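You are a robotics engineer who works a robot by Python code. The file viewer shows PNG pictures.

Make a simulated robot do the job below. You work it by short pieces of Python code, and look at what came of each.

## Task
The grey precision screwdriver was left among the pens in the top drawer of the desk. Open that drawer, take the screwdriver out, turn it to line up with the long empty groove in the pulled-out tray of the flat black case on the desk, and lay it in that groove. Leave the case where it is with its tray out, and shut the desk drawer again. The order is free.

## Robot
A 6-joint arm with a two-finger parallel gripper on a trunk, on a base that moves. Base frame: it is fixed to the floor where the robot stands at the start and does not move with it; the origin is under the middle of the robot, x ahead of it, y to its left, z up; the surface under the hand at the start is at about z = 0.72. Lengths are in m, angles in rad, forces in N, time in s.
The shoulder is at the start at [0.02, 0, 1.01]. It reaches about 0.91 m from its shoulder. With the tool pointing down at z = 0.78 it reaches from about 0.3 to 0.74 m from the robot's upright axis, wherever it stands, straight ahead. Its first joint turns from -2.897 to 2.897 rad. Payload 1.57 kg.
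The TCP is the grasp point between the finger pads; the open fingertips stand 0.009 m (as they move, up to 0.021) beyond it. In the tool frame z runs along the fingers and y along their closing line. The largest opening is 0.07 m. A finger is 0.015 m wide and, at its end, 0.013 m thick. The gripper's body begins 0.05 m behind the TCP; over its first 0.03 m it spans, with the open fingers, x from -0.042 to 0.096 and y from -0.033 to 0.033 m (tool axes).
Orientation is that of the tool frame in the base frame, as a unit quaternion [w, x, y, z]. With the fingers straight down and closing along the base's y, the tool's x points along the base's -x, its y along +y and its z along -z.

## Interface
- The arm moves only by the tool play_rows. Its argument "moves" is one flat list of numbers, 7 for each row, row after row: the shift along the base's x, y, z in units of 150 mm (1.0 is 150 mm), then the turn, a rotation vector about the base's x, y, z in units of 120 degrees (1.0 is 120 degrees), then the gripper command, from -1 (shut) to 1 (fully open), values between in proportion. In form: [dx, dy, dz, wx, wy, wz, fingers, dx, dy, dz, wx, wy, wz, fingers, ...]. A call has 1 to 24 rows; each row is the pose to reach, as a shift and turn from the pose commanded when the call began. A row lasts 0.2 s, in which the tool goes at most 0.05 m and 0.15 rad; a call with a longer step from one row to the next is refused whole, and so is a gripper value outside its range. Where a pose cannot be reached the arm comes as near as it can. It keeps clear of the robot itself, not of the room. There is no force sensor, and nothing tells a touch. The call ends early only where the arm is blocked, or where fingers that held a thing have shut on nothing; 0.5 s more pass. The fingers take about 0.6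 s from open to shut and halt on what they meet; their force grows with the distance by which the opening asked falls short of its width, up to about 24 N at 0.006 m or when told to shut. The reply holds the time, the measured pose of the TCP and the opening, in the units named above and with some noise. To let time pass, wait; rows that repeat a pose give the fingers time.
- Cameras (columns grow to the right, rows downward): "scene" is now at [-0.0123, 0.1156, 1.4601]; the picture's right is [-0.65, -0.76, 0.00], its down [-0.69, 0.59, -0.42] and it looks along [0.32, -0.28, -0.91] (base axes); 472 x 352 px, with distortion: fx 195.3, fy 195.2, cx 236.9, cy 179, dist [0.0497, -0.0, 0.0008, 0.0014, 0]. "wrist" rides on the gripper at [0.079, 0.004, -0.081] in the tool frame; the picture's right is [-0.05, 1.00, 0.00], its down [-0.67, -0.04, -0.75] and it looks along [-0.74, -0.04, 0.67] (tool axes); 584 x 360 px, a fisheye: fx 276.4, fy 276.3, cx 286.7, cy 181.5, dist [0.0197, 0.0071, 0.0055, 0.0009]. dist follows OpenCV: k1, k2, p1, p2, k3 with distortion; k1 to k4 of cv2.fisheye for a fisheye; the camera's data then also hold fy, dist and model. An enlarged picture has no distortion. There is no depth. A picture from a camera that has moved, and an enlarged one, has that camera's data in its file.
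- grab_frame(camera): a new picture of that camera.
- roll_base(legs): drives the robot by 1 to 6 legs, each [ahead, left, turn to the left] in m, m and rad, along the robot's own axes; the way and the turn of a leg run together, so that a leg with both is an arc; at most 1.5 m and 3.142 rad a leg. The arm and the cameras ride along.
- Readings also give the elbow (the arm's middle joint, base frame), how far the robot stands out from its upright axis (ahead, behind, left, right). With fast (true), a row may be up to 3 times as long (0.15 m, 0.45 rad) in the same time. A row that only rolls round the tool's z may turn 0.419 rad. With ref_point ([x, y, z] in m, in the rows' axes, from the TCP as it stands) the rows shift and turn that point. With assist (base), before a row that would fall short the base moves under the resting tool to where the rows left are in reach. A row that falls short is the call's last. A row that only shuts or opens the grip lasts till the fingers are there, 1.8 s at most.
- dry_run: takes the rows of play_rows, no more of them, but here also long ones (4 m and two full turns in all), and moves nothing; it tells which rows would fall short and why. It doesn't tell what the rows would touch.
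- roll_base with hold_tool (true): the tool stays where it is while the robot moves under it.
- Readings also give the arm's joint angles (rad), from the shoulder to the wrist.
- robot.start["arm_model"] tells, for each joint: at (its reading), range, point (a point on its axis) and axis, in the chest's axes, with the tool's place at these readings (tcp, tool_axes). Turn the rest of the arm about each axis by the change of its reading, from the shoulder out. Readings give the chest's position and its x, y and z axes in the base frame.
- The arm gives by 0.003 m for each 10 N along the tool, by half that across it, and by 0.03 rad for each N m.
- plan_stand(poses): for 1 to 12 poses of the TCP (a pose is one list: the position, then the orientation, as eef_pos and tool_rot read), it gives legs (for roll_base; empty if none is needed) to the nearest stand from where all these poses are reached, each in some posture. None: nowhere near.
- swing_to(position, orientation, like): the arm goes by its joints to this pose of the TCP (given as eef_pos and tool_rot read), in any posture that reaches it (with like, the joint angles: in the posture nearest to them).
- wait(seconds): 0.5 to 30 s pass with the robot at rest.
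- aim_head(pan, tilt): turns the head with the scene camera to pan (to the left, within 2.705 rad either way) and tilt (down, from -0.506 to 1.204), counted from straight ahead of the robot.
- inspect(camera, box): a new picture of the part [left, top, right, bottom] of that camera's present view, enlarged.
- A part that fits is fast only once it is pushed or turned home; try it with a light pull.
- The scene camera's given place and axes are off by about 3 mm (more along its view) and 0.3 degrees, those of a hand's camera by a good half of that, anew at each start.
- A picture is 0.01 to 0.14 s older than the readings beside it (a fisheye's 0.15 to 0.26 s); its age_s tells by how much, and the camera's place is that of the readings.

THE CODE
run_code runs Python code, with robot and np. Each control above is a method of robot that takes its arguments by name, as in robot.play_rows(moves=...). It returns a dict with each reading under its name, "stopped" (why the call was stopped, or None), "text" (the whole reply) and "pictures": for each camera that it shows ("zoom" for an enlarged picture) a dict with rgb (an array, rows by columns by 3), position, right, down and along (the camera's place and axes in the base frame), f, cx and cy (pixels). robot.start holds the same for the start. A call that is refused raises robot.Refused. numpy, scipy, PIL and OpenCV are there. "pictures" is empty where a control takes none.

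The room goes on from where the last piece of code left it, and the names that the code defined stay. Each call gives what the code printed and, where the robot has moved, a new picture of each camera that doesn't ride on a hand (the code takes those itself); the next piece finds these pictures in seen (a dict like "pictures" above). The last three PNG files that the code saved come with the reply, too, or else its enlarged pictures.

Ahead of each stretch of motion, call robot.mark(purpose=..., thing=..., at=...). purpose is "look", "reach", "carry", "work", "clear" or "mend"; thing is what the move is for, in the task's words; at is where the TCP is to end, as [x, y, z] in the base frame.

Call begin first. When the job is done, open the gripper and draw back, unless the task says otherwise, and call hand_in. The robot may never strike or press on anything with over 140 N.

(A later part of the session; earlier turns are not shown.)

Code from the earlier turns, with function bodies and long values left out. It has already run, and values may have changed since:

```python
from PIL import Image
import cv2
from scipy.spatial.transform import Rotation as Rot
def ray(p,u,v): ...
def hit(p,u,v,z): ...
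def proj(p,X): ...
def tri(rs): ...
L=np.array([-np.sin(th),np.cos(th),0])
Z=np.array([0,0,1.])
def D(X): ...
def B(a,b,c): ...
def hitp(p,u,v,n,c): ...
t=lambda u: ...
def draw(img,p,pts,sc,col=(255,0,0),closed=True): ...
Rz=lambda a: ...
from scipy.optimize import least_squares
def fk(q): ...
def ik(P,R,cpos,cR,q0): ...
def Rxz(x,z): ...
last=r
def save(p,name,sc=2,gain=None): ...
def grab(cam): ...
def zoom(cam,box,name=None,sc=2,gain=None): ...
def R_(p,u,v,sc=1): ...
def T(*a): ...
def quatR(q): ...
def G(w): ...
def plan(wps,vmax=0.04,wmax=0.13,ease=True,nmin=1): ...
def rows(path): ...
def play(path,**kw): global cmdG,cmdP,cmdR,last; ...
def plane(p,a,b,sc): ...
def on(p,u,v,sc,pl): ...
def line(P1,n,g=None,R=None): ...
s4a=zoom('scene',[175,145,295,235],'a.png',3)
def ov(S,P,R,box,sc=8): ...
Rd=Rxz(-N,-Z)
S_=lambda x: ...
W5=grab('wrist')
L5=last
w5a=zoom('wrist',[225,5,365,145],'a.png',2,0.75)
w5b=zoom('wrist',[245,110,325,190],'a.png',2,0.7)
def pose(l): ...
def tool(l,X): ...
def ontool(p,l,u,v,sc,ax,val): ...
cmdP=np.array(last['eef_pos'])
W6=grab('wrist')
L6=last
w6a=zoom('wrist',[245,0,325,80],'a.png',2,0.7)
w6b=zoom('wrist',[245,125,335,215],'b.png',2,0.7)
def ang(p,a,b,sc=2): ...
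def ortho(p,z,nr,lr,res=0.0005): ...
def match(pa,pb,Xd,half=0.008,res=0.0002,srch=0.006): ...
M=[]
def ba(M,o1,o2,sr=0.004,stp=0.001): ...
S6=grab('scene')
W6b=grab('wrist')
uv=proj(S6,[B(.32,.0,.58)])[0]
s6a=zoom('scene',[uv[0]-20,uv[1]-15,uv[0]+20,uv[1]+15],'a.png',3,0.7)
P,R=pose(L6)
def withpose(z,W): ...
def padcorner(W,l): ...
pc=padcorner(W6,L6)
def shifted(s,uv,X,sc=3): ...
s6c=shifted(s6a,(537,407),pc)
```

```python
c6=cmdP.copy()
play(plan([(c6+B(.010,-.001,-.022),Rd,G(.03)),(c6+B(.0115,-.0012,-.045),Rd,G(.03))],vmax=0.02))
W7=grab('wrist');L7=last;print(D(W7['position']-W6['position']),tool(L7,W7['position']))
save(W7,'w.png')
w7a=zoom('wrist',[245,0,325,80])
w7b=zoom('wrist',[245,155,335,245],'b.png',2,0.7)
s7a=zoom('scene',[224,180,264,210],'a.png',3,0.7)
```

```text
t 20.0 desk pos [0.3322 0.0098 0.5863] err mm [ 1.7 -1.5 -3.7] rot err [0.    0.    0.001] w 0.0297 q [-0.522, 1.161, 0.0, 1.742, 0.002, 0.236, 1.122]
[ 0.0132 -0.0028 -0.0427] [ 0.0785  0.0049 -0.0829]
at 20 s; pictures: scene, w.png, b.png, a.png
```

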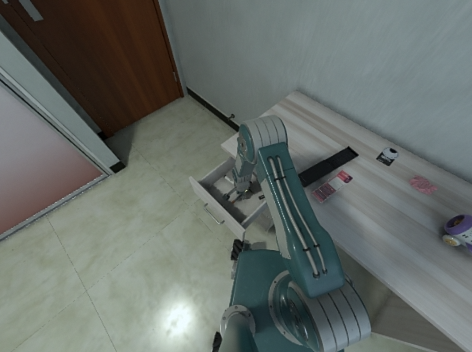

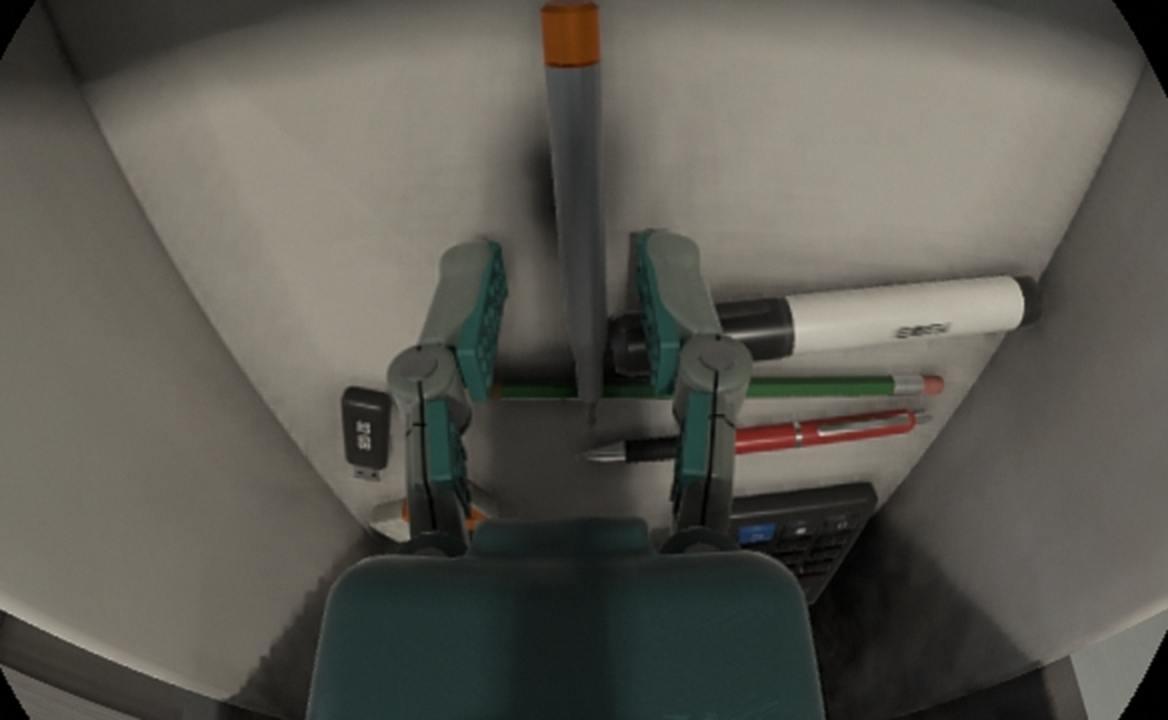

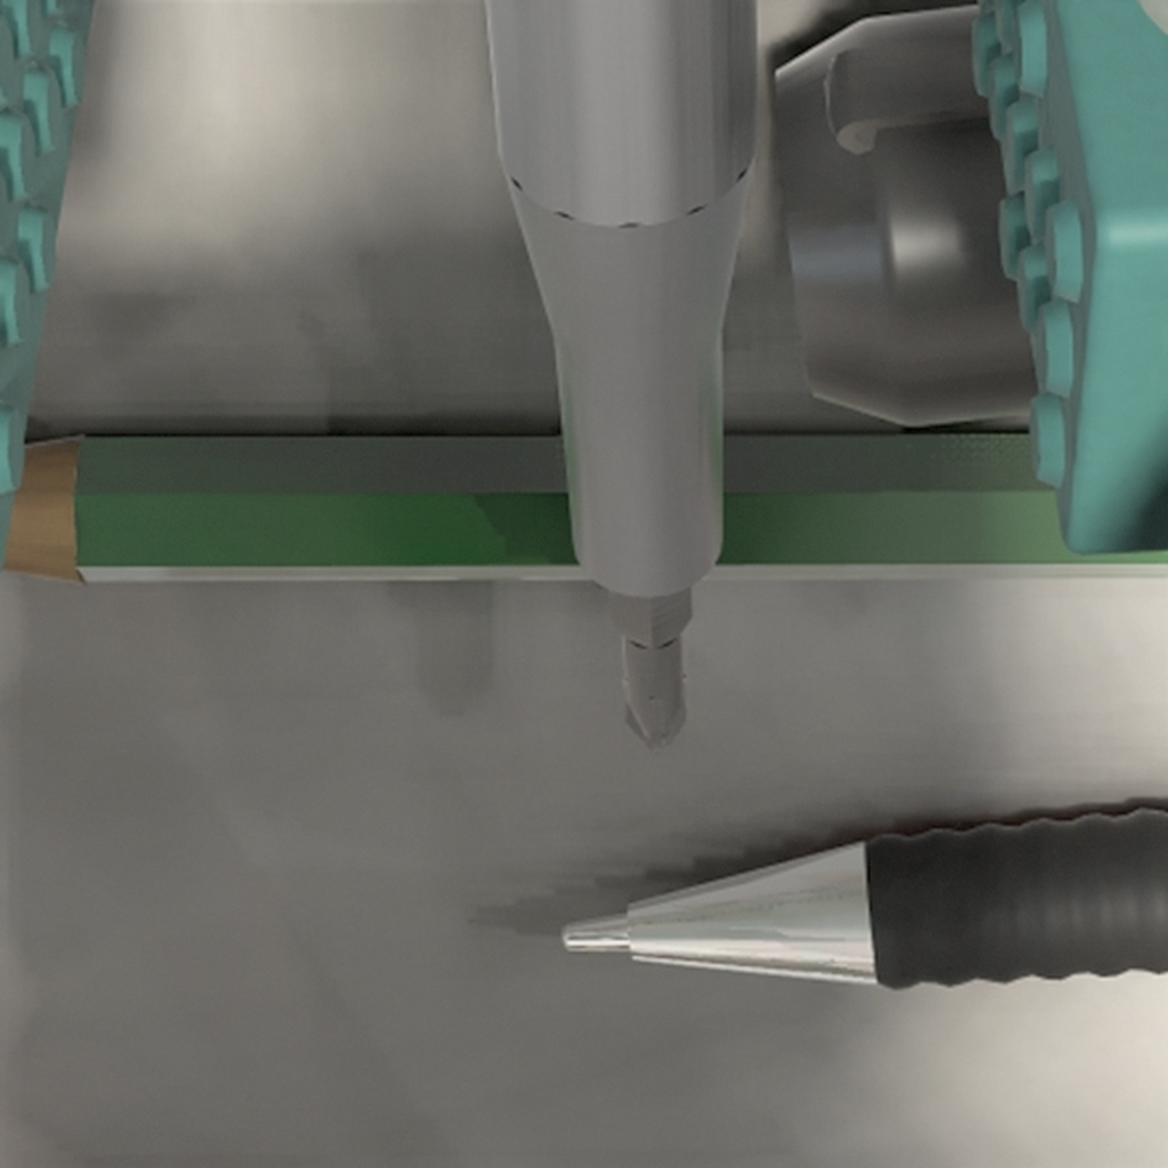

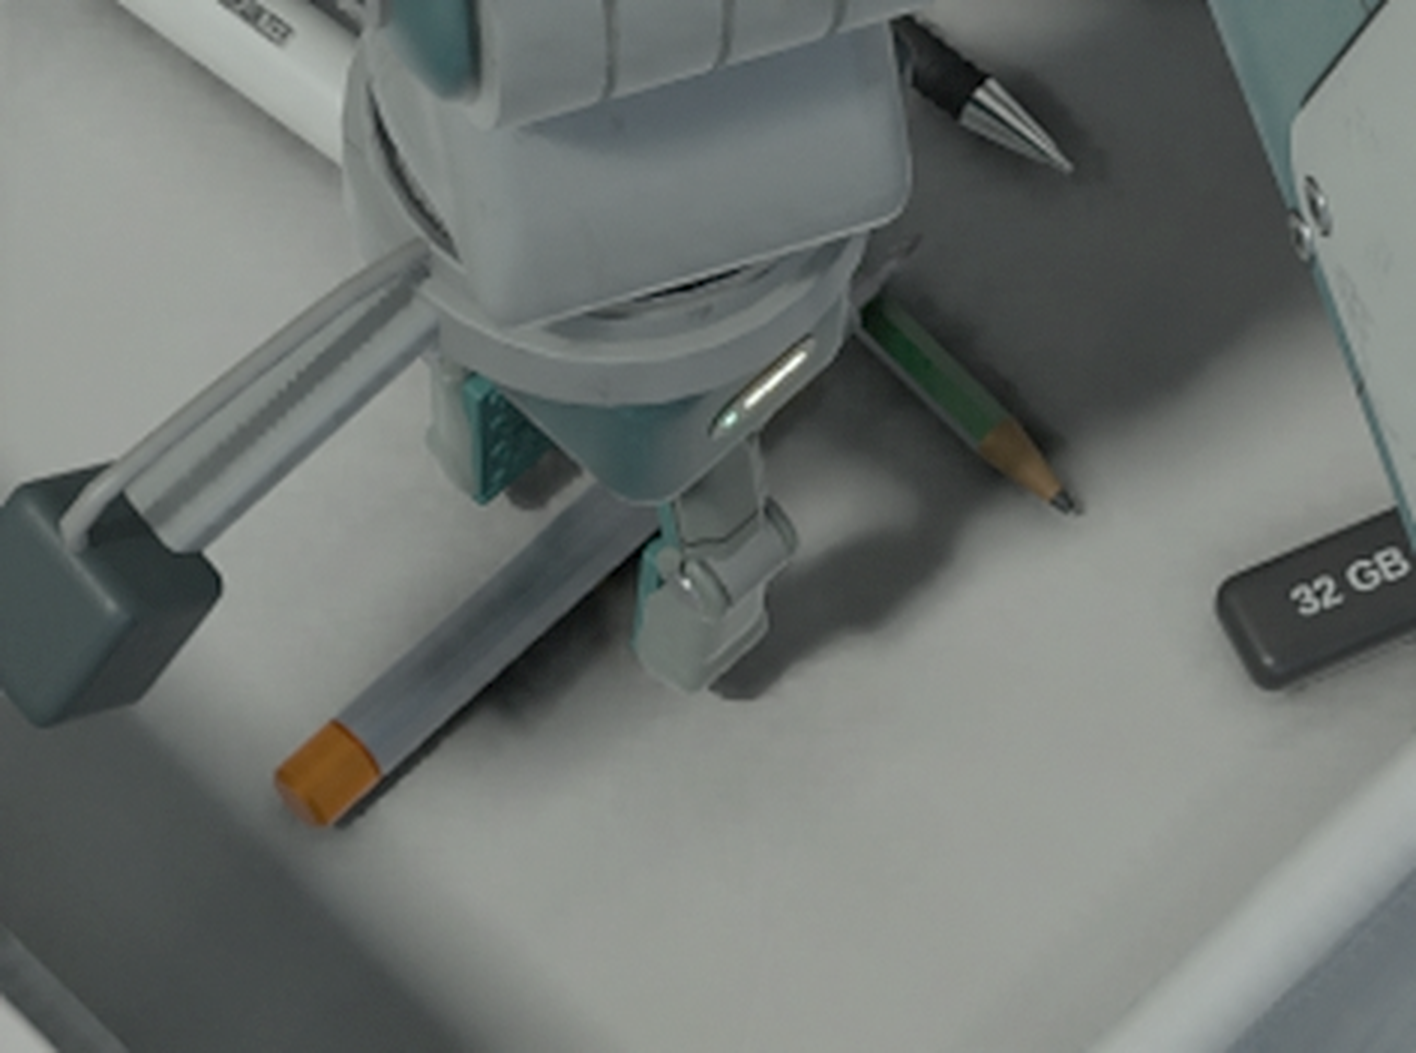

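```python
save(w7a,'a.png',2,0.7)
pc7=padcorner(W7,L7);print('pad corner',D(pc7))
s7c=shifted(s7a,(483,504),pc7)
for nm,a_ in [('tip',[(s7c,921,235,3),(w7b,656,750,2)]),('pen tip',[(s7c,1072,171,3),(w7b,564,938,2)])]:
    X,e=T(*a_);print(nm,D(X),'rel pad',D(X-pc7),e)
# axis = intersection of the two view planes
plw=plane(W7,(571,35),(589,395),2)
for uv in [(357,747),(500,609),(560,551)]:
    X=on(s7c,*uv,3,plw);print('axis rel pad',D(X-pc7))
# wrist views 6 and 7 with the commanded baseline
M=[]
for nm,a_,b_ in [('tip',(w6b,572,657,2),(w7b,656,750,2)),('pen tip',(w6b,502,860,2),(w7b,564,938,2)),('pencil wood',(w6b,97,431,2),(w7b,76,494,2)),('shoulder top',(w6b,535,156,2),(w7b,628,226,2)),('clip',(w6b,712,84,2),(w7b,856,137,2)),('grip a',(w6b,752,778,2),(w7b,865,843,2)),('grip b',(w6b,762,893,2),(w7b,876,984,2))]:
    M.append((nm,R_(*a_)[1],R_(*b_)[1],0.0005))
for nm,uv in [('text',(842,262)),('ferrule',(845,320)),('pen end',(850,355)),('usb',(388,335)),('calc',(775,460))]:
    da,db,s_=match(W6,W7,D(on(W6,*uv,2,(Z,0.557))),half=0.009);print(nm,s_)
    if s_>.85: M.append((nm,da,db,0.0015))
ba(M,W7['position']-B(.0115,-.0012,-.045),W7['position'],sr=0.002,stp=0.0007)
```

```text
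pad corner [0.3242 0.025  0.5691]
shift [0.003  0.0054 0.0028]
tip [0.4031 0.0129 0.5643] rel pad [ 0.0789 -0.0121 -0.0048] [0.3 0.3]
pen tip [0.4297 0.0067 0.5587] rel pad [ 0.1055 -0.0183 -0.0104] [0.1 0.1]
axis rel pad [-0.0371 -0.0125 -0.0076]
axis rel pad [-0.0087 -0.0125 -0.0034]
axis rel pad [ 0.0033 -0.0125 -0.0016]
text 0.78746873
ferrule 0.886218
pen end 0.81030655
usb 0.8527383
calc 0.65099263
rot [0.0027 0.0011 0.0018] t [-0.0007  0.0023 -0.0004] cost 8.419532112750437
tip [0.395  0.0128 0.5699] sd z 0.002
pen tip [0.4194 0.0071 0.5651] sd z 0.0021
pencil wood [ 0.3788 -0.0138  0.5658] sd z 0.0021
shoulder top [0.354  0.0127 0.5734] sd z 0.0021
clip [0.3516 0.0218 0.5714] sd z 0.0021
grip a [0.4159 0.0238 0.5618] sd z 0.0021
grip b [0.4201 0.0241 0.5681] sd z 0.002
ferrule [0.3876 0.1203 0.5646] sd z 0.0025
usb [ 0.3867 -0.0624  0.5646] sd z 0.0028
at 20 s; pictures: a.png
```

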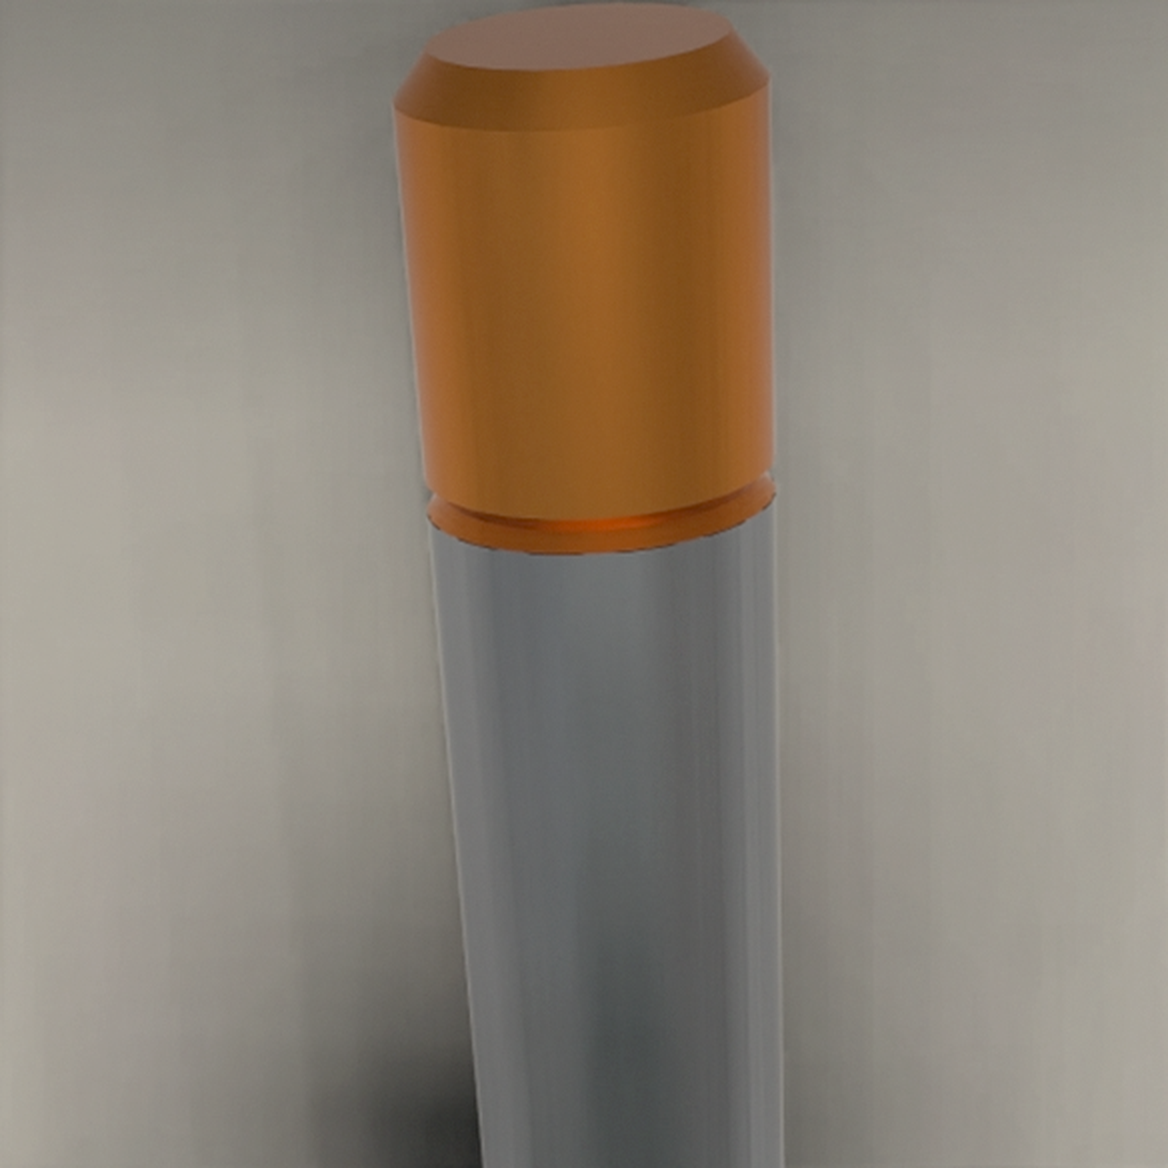

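```python
w7c=zoom('wrist',[425,165,485,225],'b.png',2,0.7)
Image.fromarray(s4a['rgb'][90:210,200:330]).resize((1170,1080),Image.BICUBIC).save('c.png')
def wd(p,a,b):
    A=on(p,*a,2,(Z,p['position'][2]-1));Bq=on(p,*b,2,(Z,p['position'][2]-1));return abs((A-Bq)@L)
k5,k6,k7=wd(w5a,(506,417),(604,410)),wd(w6a,(367,205),(624,186)),wd(w7a,(394,105),(771,78))
print(k5,k6,k7)
for dd in(.1151,.1165,.1188): w=dd/(1/k5-1/k7);print(dd,'w',w,'depth7',w/k7,'6->7',w/k6-w/k7)
print('pad depth',W7['position'][2]-pc7[2])
for dz in (0,.002,.0035,.005):
    ls=np.linalg.norm(on(s7c,298,802,3,(Z,.56))-on(s7c,921,235,3,(Z,.56+dz)))
    f=lambda d:np.linalg.norm(on(w7a,580,37,2,(Z,W7['position'][2]-d))-on(w7b,656,750,2,(Z,W7['position'][2]-d+dz)))-ls
    from scipy.optimize import brentq
    print(dz,ls,'cap depth',brentq(f,.08,.14))
```

```text
0.049096774651805765 0.07119088275455453 0.10211041859471628
0.1151 w 0.010884555193892304 depth7 0.10659593157769628 6->7 0.04629661270243418
0.1165 w 0.011016947698422706 depth7 0.10789249373415828 6->7 0.04685973396901459
0.1188 w 0.011234449670151223 depth7 0.11002256013406012 6->7 0.047784861764111036
pad depth 0.10009165301011025
0 0.12943138176905944 cap depth 0.10558943697237705
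0.002 0.12860499950710857 cap depth 0.10722308767180565
0.0035 0.1280079075330804 cap depth 0.10844999563521708
0.005 0.12743057282915152 cap depth 0.10967835856470957
at 20 s; pictures: b.png, c.png
```

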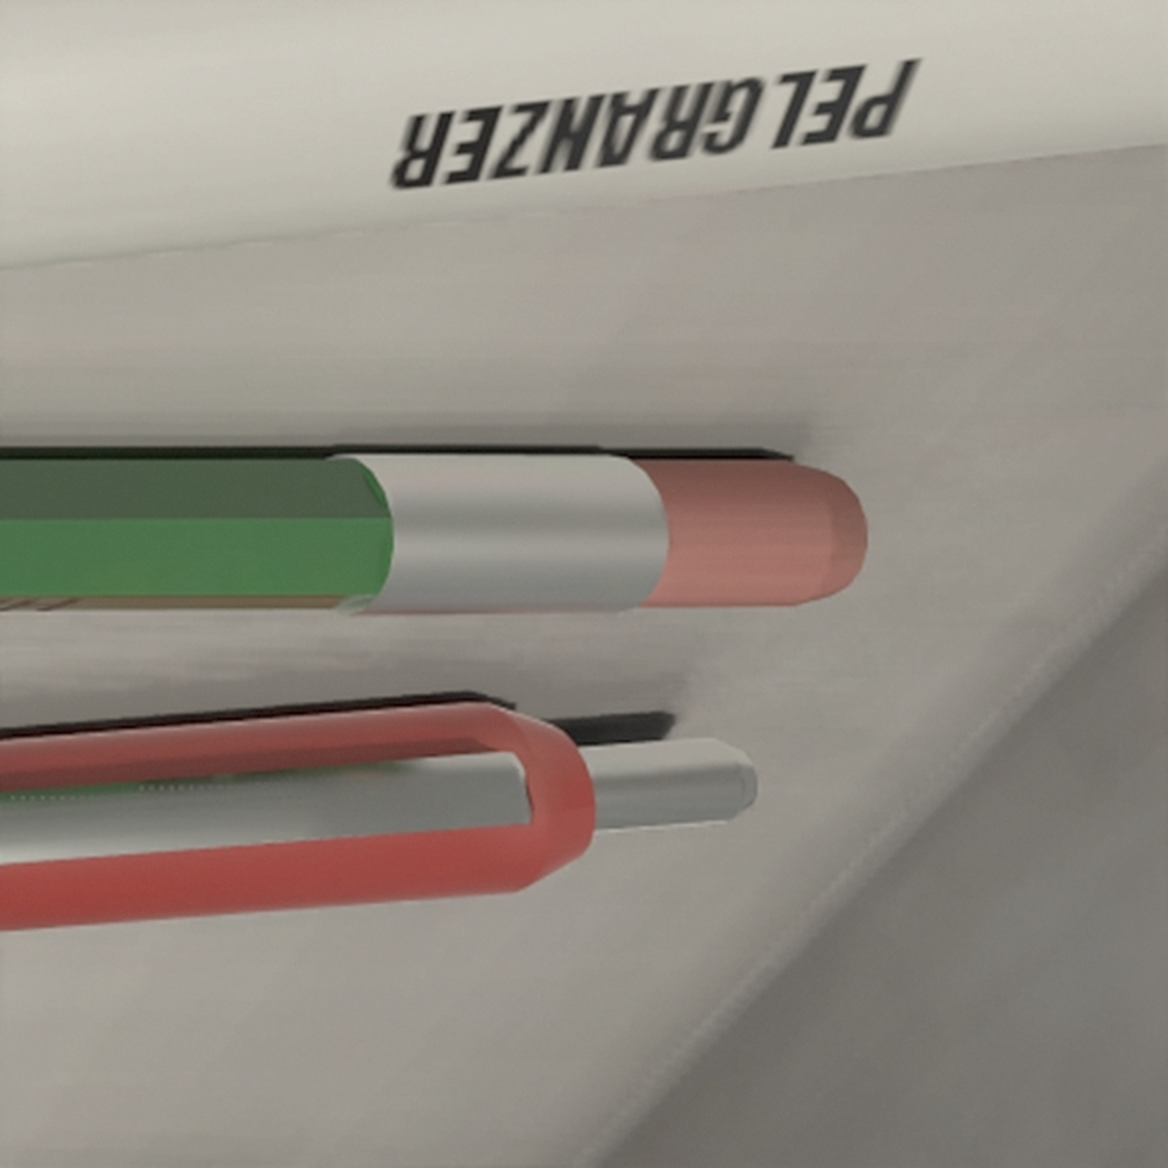

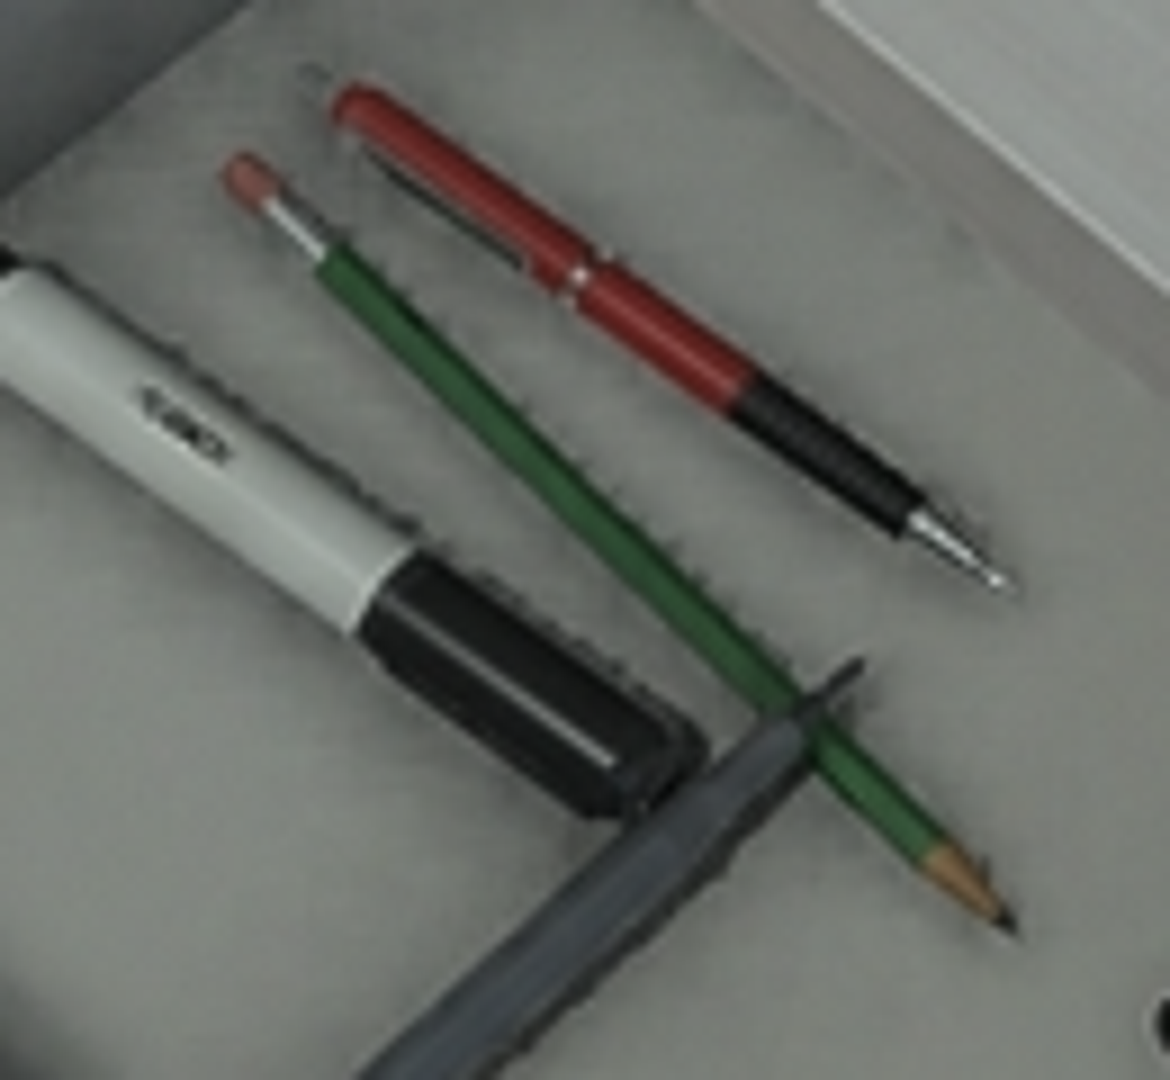

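```python
f9=lambda u,v:((u+.5)/9-.5+200,(v+.5)/9-.5+90)
a_=hit(s4a,*f9(329,255),.56);b_=hit(s4a,*f9(930,850),.56);ls=np.linalg.norm(a_-b_);print(ls)
zc=W7['position'][2]
d_=brentq(lambda d:np.linalg.norm(on(w7b,76,494,2,(Z,zc-d))-on(w7c,390,519,2,(Z,zc-d)))-ls,.08,.14);print('pencil top-edge depth',d_)
print('pencil width', ang(w7b,(300,436),(300,583))*np.linalg.norm(on(w7b,300,510,2,(Z,zc-d_-.0035))-W7['position']))
# incline of the handle from its apparent width
def perp(p,a,b):
    o,d1=R_(p,*a,2);_,d2=R_(p,*b,2);return d1,d2
for nm,p_,a,b in [('near cap',w7a,(433,600),(778,580)),('further',w7a,(480,1150),(785,1135)),('shoulder',w7b,(488,20),(757,8))]:
    k=wd(p_,a,b);m=on(p_,(a[0]+b[0])/2,(a[1]+b[1])/2,2,(Z,zc-.011/k));print(nm,.011/k,D(m-pc7))
```

```text
0.1343757416333696
pencil top-edge depth 0.10899151582949566
pencil width 0.007489596327561251
near cap 0.10596165921581148 [-0.0353 -0.0124 -0.0059]
further 0.10506895586155862 [-0.0174 -0.0123 -0.005 ]
shoulder 0.10522433028478106 [ 0.0272 -0.0123 -0.0051]
at 20 s; pictures: none, as the robot has not moved
```

```python
gp2=cmdP+B(-.001,.002,-.0098)
robot.mark(purpose="reach",thing="grey precision screwdriver",at=gp2.tolist())
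play(line(gp2,2)+[(gp2,Rd,-1)])
W8=grab('wrist');L8=last;save(W8,'w.png')
w8a=zoom('wrist',[235,90,335,190],'b.png',2,0.7)
s8a=zoom('scene',[224,180,264,210],'a.png',3,0.7)
```

```text
t 21.4 desk pos [0.3308 0.0113 0.5782] err mm [ 1.3 -2.  -2. ] rot err [-0.    -0.004 -0.001] w 0.0111 q [-0.527, 1.187, 0.0, 1.721, -0.003, 0.23, 1.134]
at 22 s; pictures: scene, w.png, b.png, a.png
```

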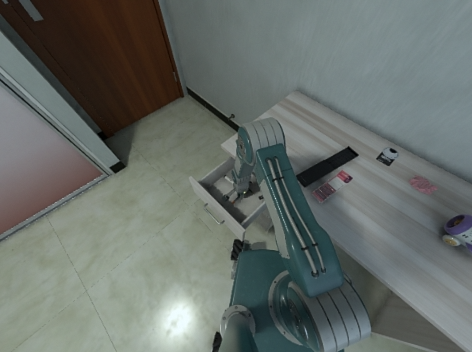

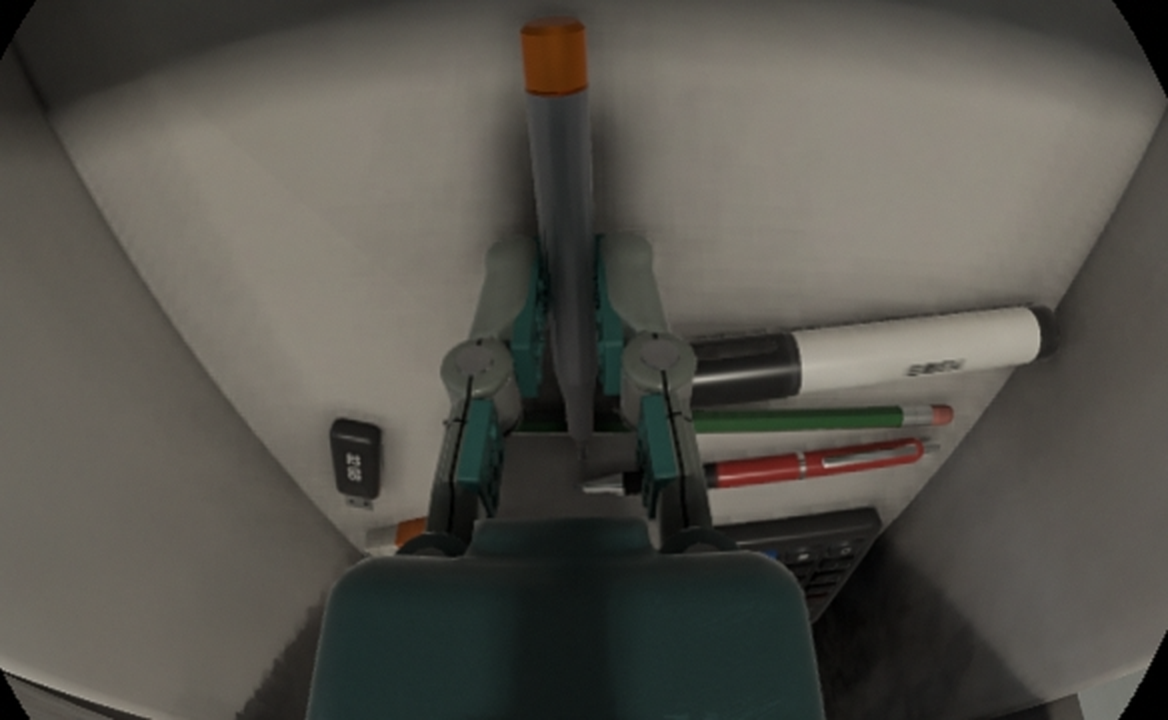

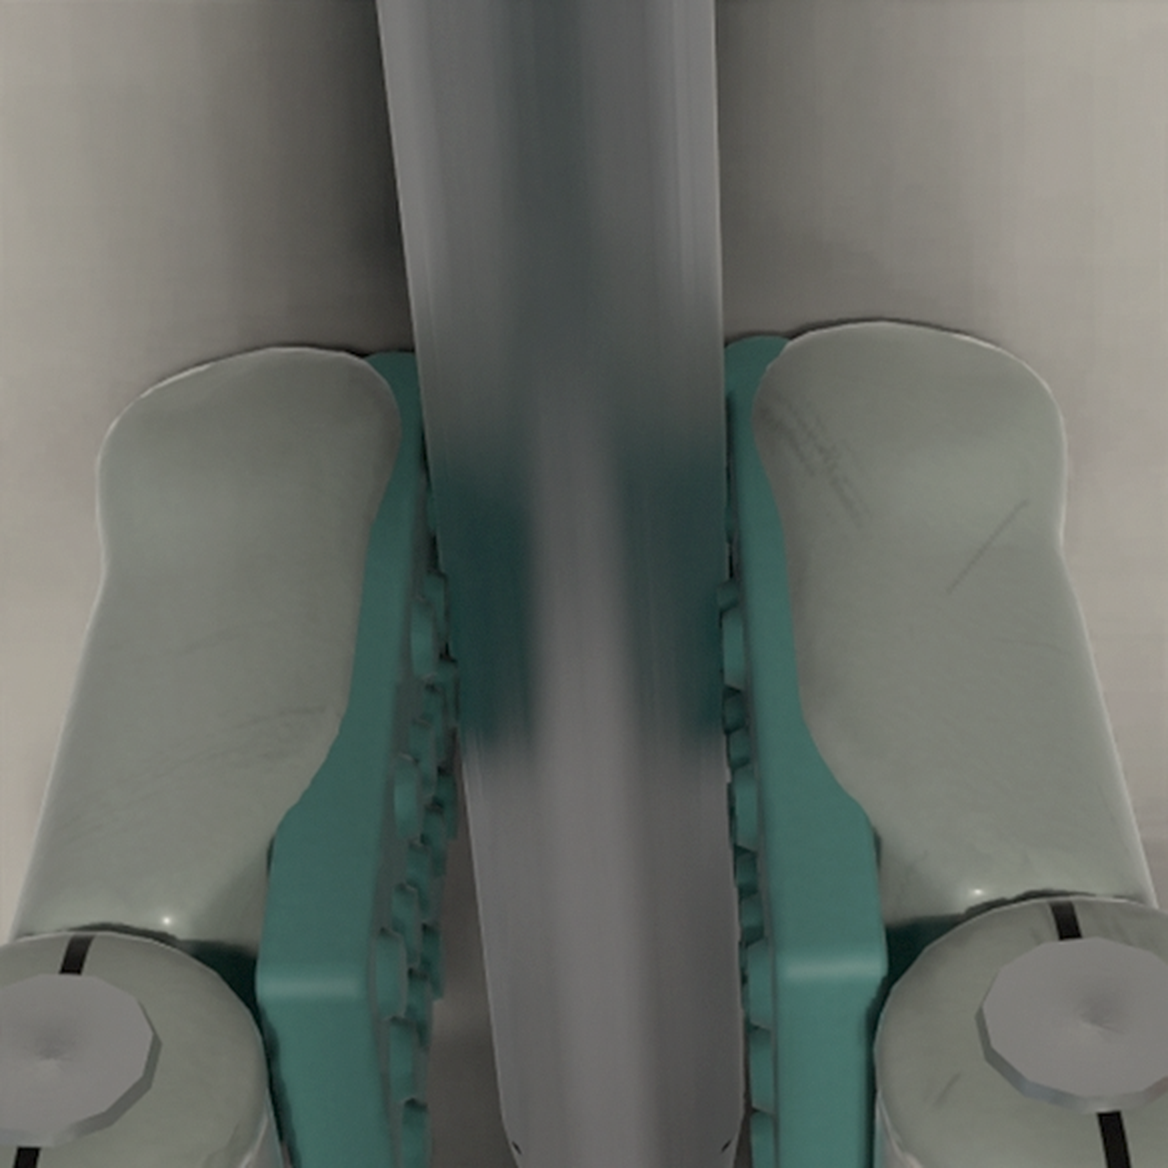

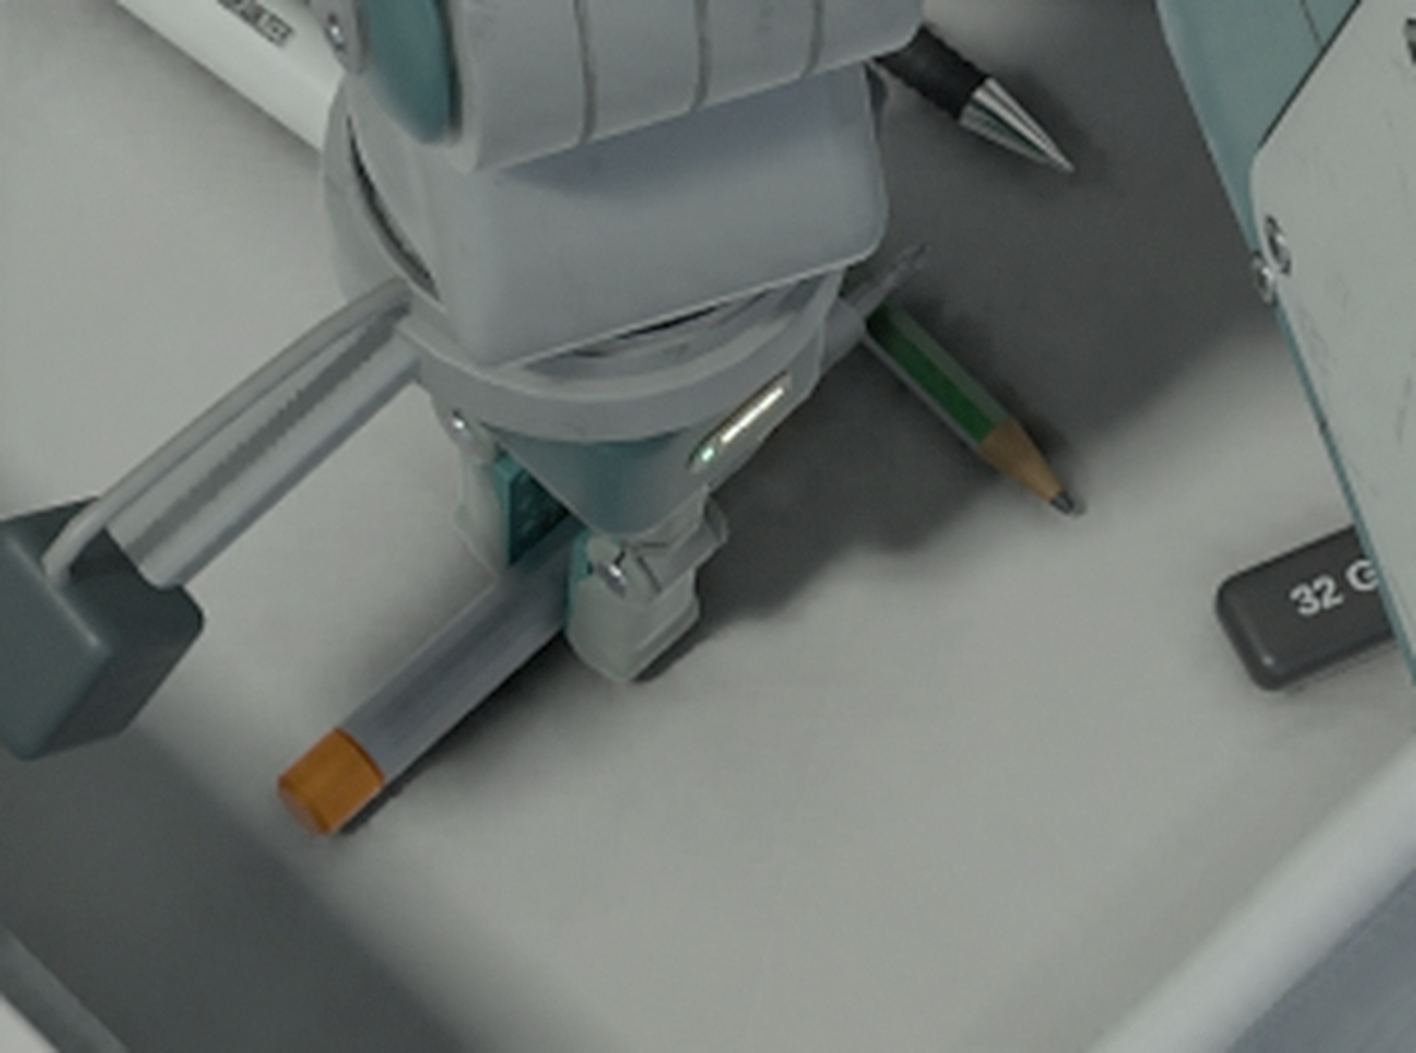

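```python
w8b=zoom('wrist',[238,0,318,80],'a.png',2,0.7)
w8c=zoom('wrist',[260,180,320,240],'b.png',2,0.6)
def Rg(yaw,pitch):
    g=B(np.cos(yaw),np.sin(yaw),0)
    return Rxz(-(g*np.cos(pitch)-Z*np.sin(pitch)),-(Z*np.cos(pitch)+g*np.sin(pitch)))
yaw=np.radians(-12.6);pitch=np.radians(2.0)
Rp=Rg(yaw,pitch)
path=plan([(B(.327,.012,.63),Rd,-1),(B(.297,.008,.695),Rd,-1),(B(.305,-.003,.775),Rd,-1),(B(.38,-.035,.825),Rg(yaw*.2,0),-1),(B(.60,-.125,.835),Rg(yaw*.8,pitch*.8),-1),(B(.718,-.175,.80),Rp,-1)],vmax=0.036)
print(len(path),robot.dry_run(moves=rows(path))['text'])
for P,R,g in path: print(D(P).round(3),'tip',D(P+R@[-.073,0,.014]).round(3),'cam',D(P+R@[.107,0,-.06]).round(3))
```

```text
20 every row is in reach
[0.329 0.013 0.595] tip [0.402 0.013 0.581] cam [0.222 0.013 0.655]
[0.328 0.012 0.624] tip [0.401 0.012 0.61 ] cam [0.221 0.012 0.684]
[0.315 0.011 0.658] tip [0.388 0.011 0.644] cam [0.208 0.011 0.718]
[0.297 0.008 0.69 ] tip [0.37  0.008 0.676] cam [0.19  0.008 0.75 ]
[0.298 0.005 0.727] tip [0.371 0.005 0.713] cam [0.191 0.005 0.787]
[ 0.303 -0.001  0.764] tip [ 0.376 -0.     0.75 ] cam [ 0.196 -0.001  0.824]
[ 0.315 -0.009  0.791] tip [ 0.388 -0.009  0.777] cam [ 0.207 -0.008  0.851]
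[ 0.345 -0.021  0.813] tip [ 0.418 -0.023  0.799] cam [ 0.238 -0.019  0.873]
[ 0.38  -0.035  0.825] tip [ 0.453 -0.038  0.811] cam [ 0.273 -0.03   0.885]
[ 0.411 -0.048  0.828] tip [ 0.484 -0.053  0.814] cam [ 0.305 -0.041  0.888]
[ 0.444 -0.062  0.83 ] tip [ 0.517 -0.068  0.816] cam [ 0.338 -0.052  0.891]
[ 0.479 -0.075  0.832] tip [ 0.551 -0.083  0.817] cam [ 0.373 -0.064  0.893]
[ 0.513 -0.089  0.834] tip [ 0.585 -0.099  0.818] cam [ 0.408 -0.076  0.895]
[ 0.548 -0.103  0.834] tip [ 0.62  -0.114  0.819] cam [ 0.443 -0.088  0.897]
[ 0.582 -0.117  0.835] tip [ 0.653 -0.13   0.819] cam [ 0.478 -0.1    0.898]
[ 0.615 -0.131  0.834] tip [ 0.686 -0.144  0.818] cam [ 0.511 -0.112  0.897]
[ 0.647 -0.145  0.828] tip [ 0.719 -0.159  0.811] cam [ 0.544 -0.125  0.891]
[ 0.68  -0.159  0.816] tip [ 0.751 -0.173  0.8  ] cam [ 0.577 -0.137  0.88 ]
[ 0.705 -0.17   0.805] tip [ 0.776 -0.185  0.789] cam [ 0.603 -0.147  0.869]
[ 0.718 -0.175  0.8  ] tip [ 0.789 -0.191  0.783] cam [ 0.616 -0.152  0.864]
at 22 s; pictures: scene, a.png, b.png
```

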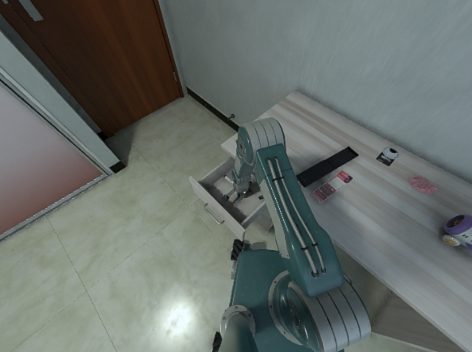

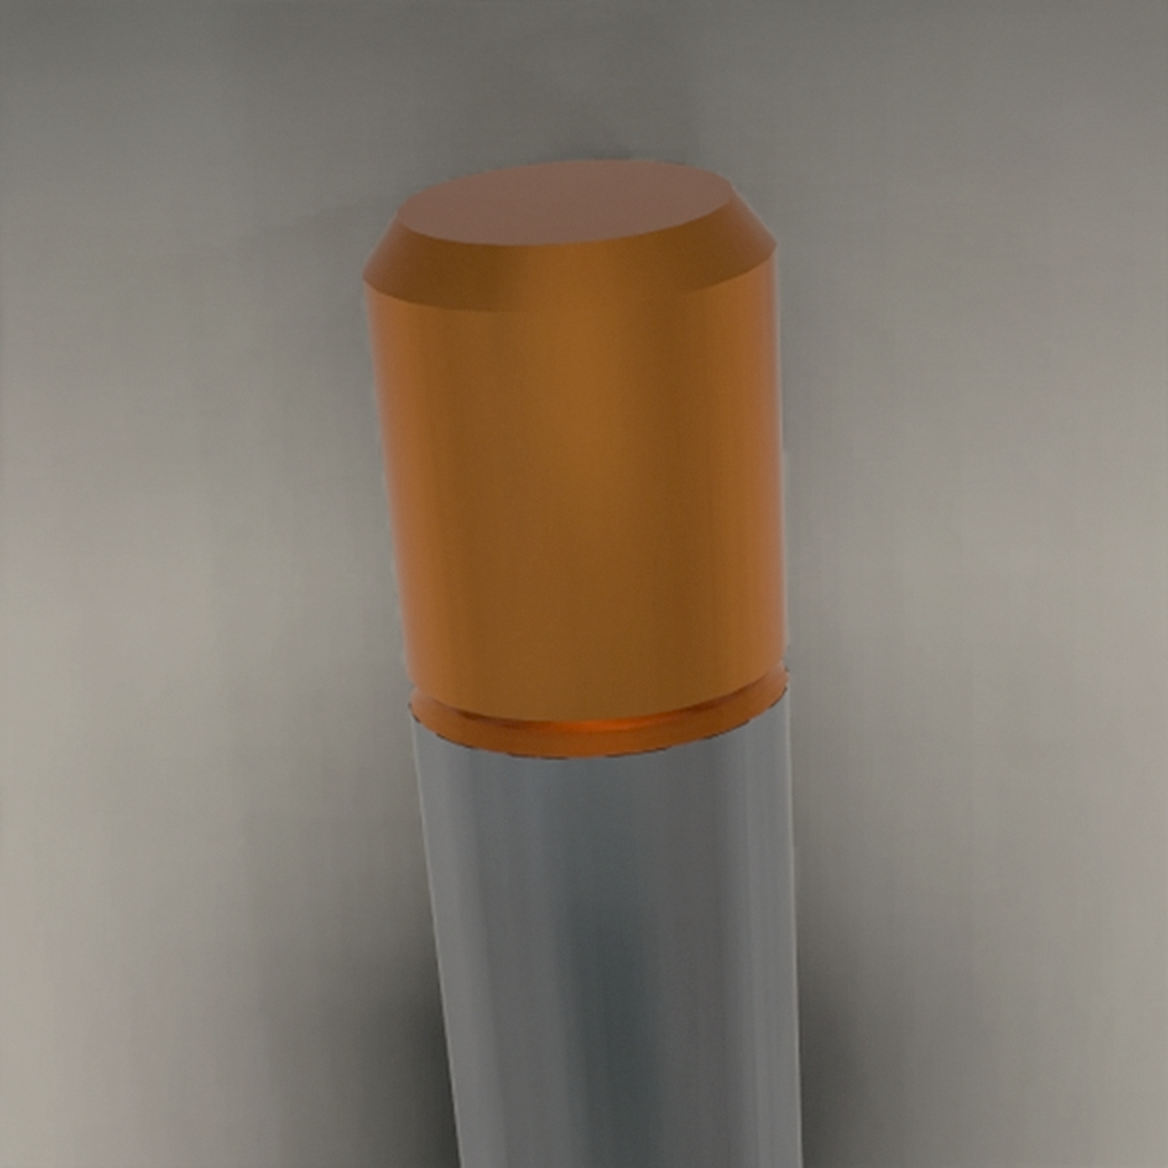

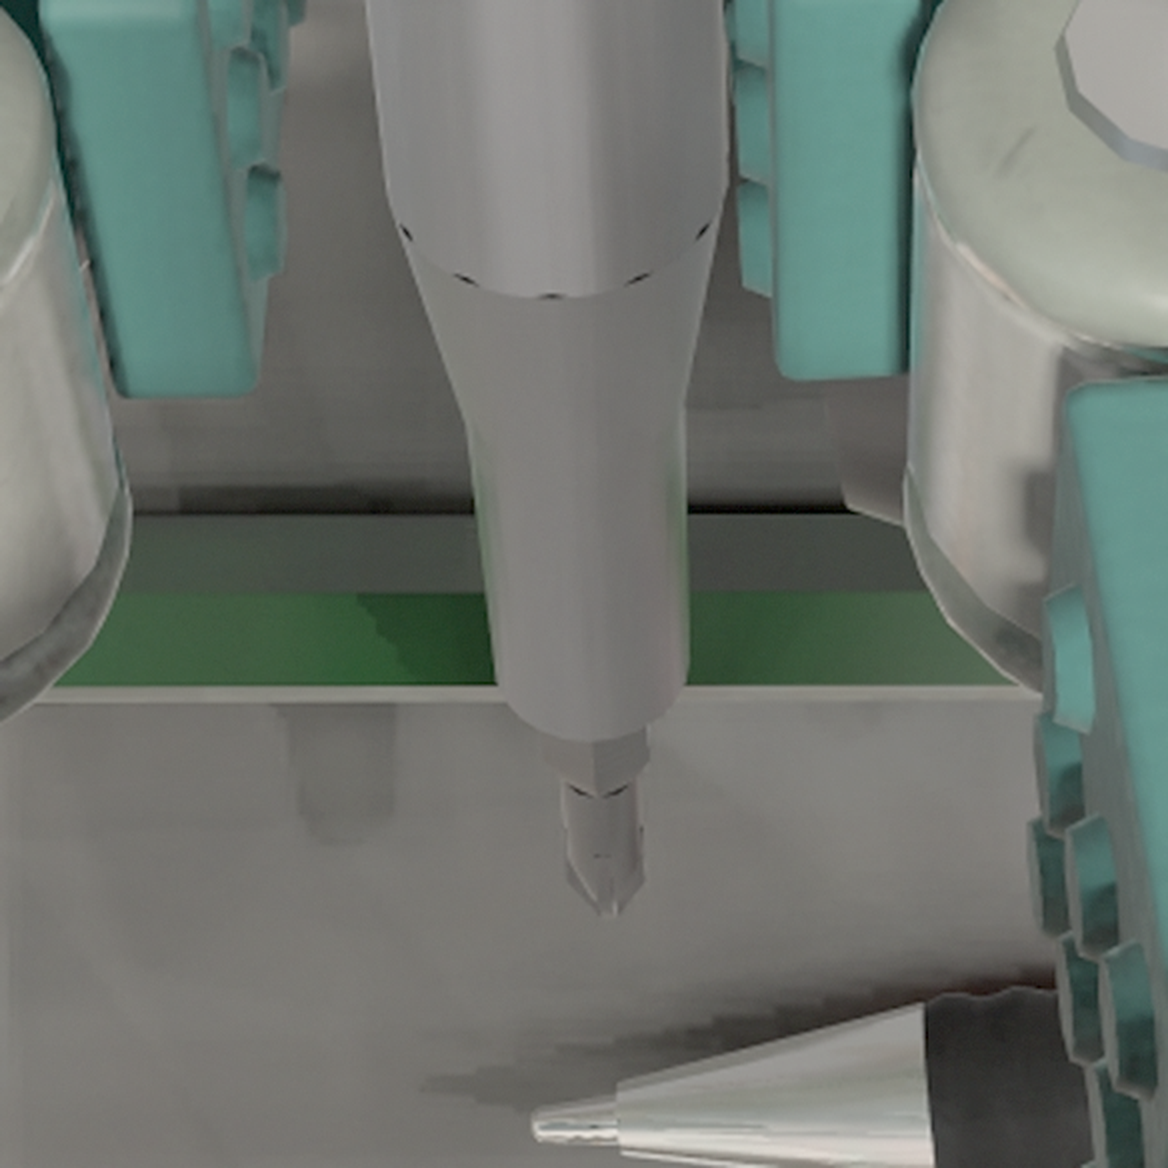

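```python
robot.mark(purpose="carry",thing="grey precision screwdriver",at=B(.735,-.206,.752).tolist())
play(path)
W9=grab('wrist');L9=last;save(W9,'w.png',2,0.7)
print(proj(W9,[B(.8134,-.2236,.73),B(.6713,-.1931,.737)]))
s9a=zoom('scene',[305,125,375,177],'a.png',3,0.6)
```

```text
t 26.7 desk pos [ 0.7165 -0.1752  0.7974] err mm [-1.5 -0.2 -2.6] rot err [0.002 0.003 0.003] w 0.0111 q [0.222, 1.009, 0.0, 1.19, 0.026, 0.972, 0.583]
[[263.1877 201.2602]
 [231.2306  29.5539]]
at 27 s; pictures: scene, w.png, a.png
```

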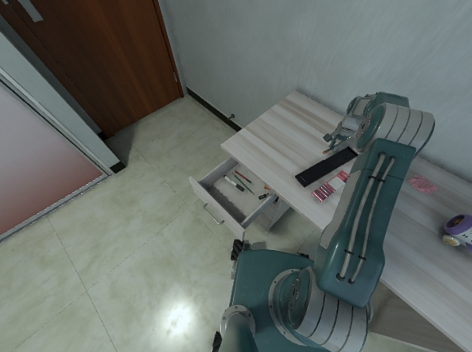

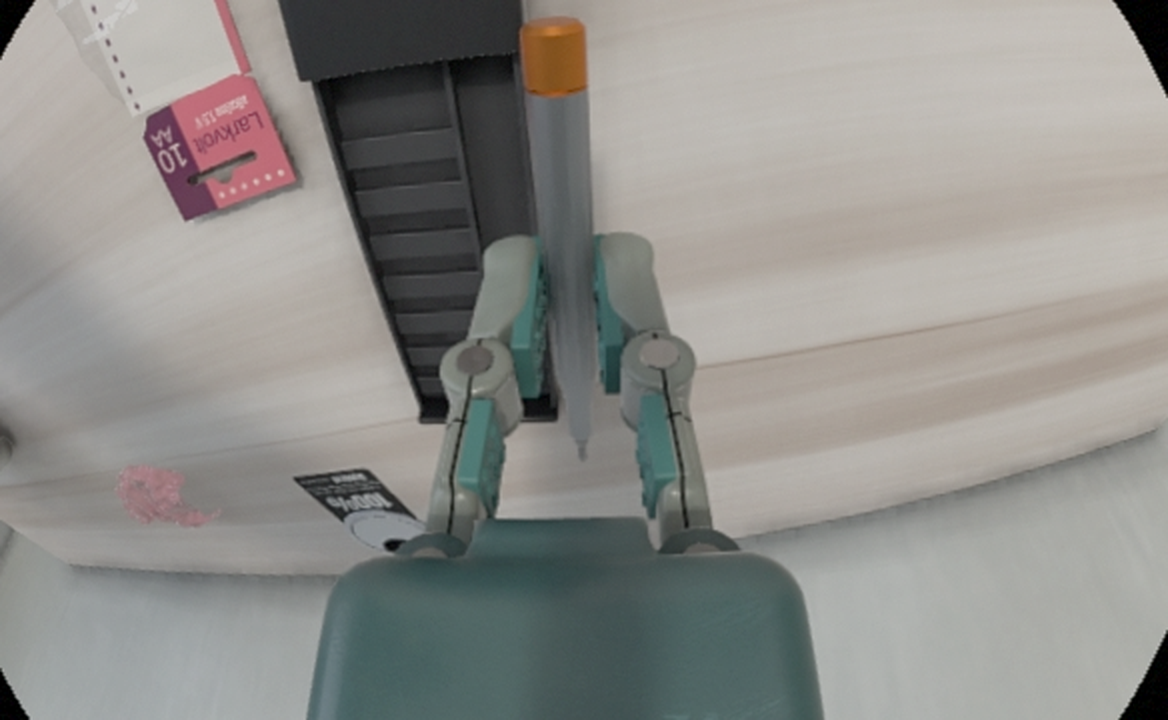

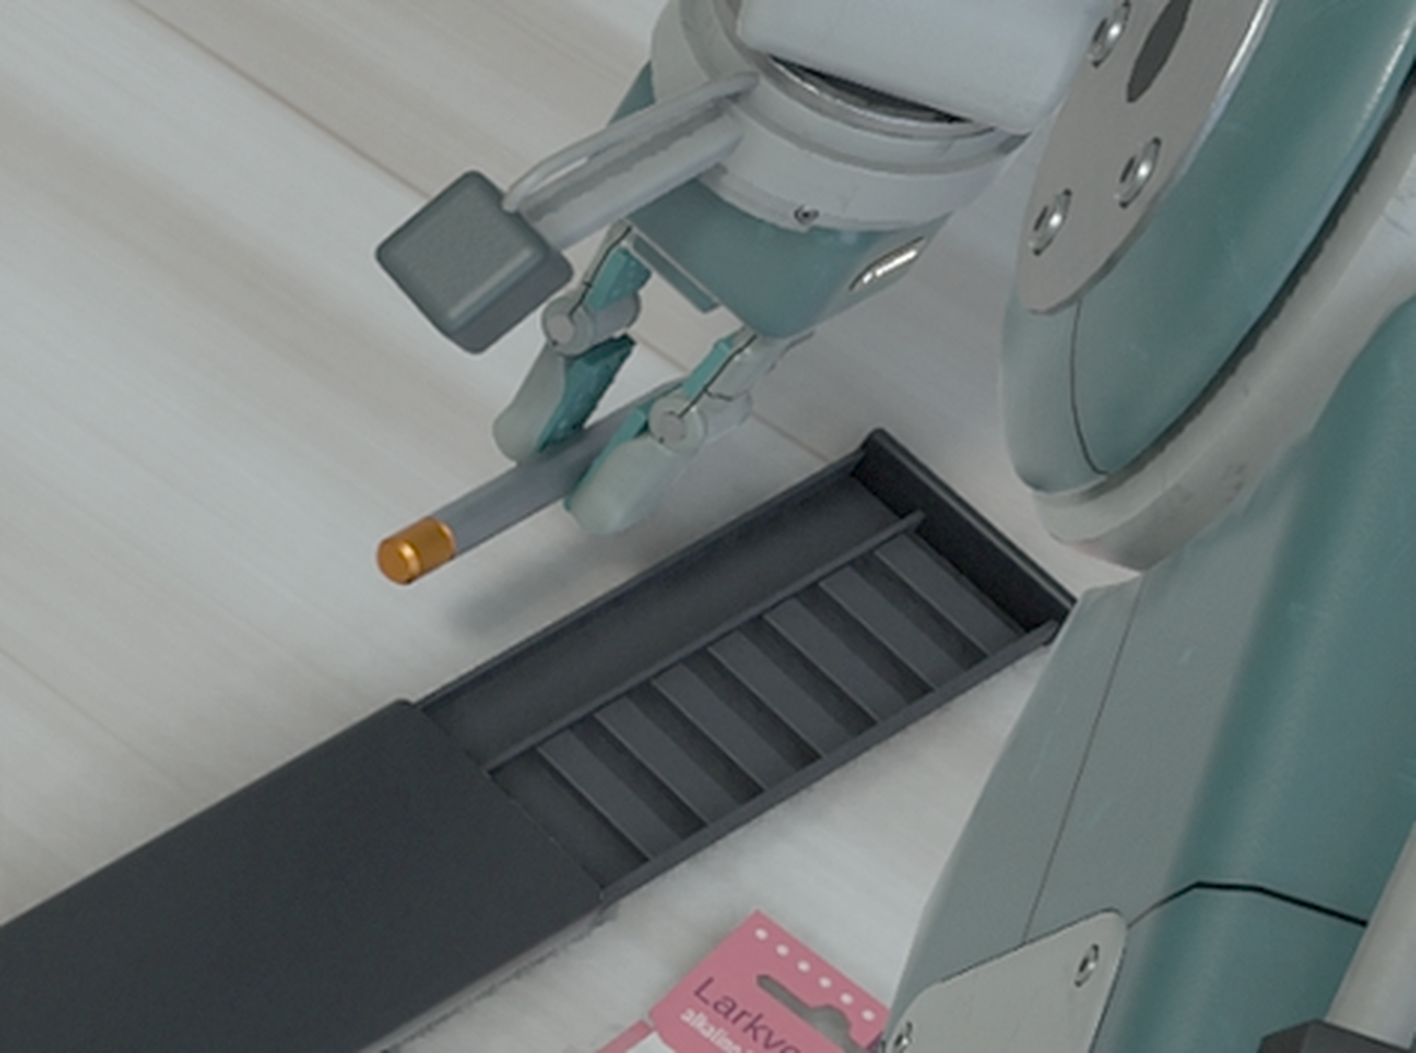

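```python
w9a=zoom('wrist',[140,0,300,160],'a.png',2,0.55)
w9b=zoom('wrist',[195,135,305,245],'b.png',2,0.5)
w9c=zoom('wrist',[65,30,165,130],'c.png',2,0.8)
w9d=zoom('wrist',[238,0,318,80]);w9e=zoom('wrist',[260,180,320,240])
print(tool(L9,W9['position']))
```

```text
[ 0.0789  0.0042 -0.0822]
at 27 s; pictures: a.png, b.png, c.png
```

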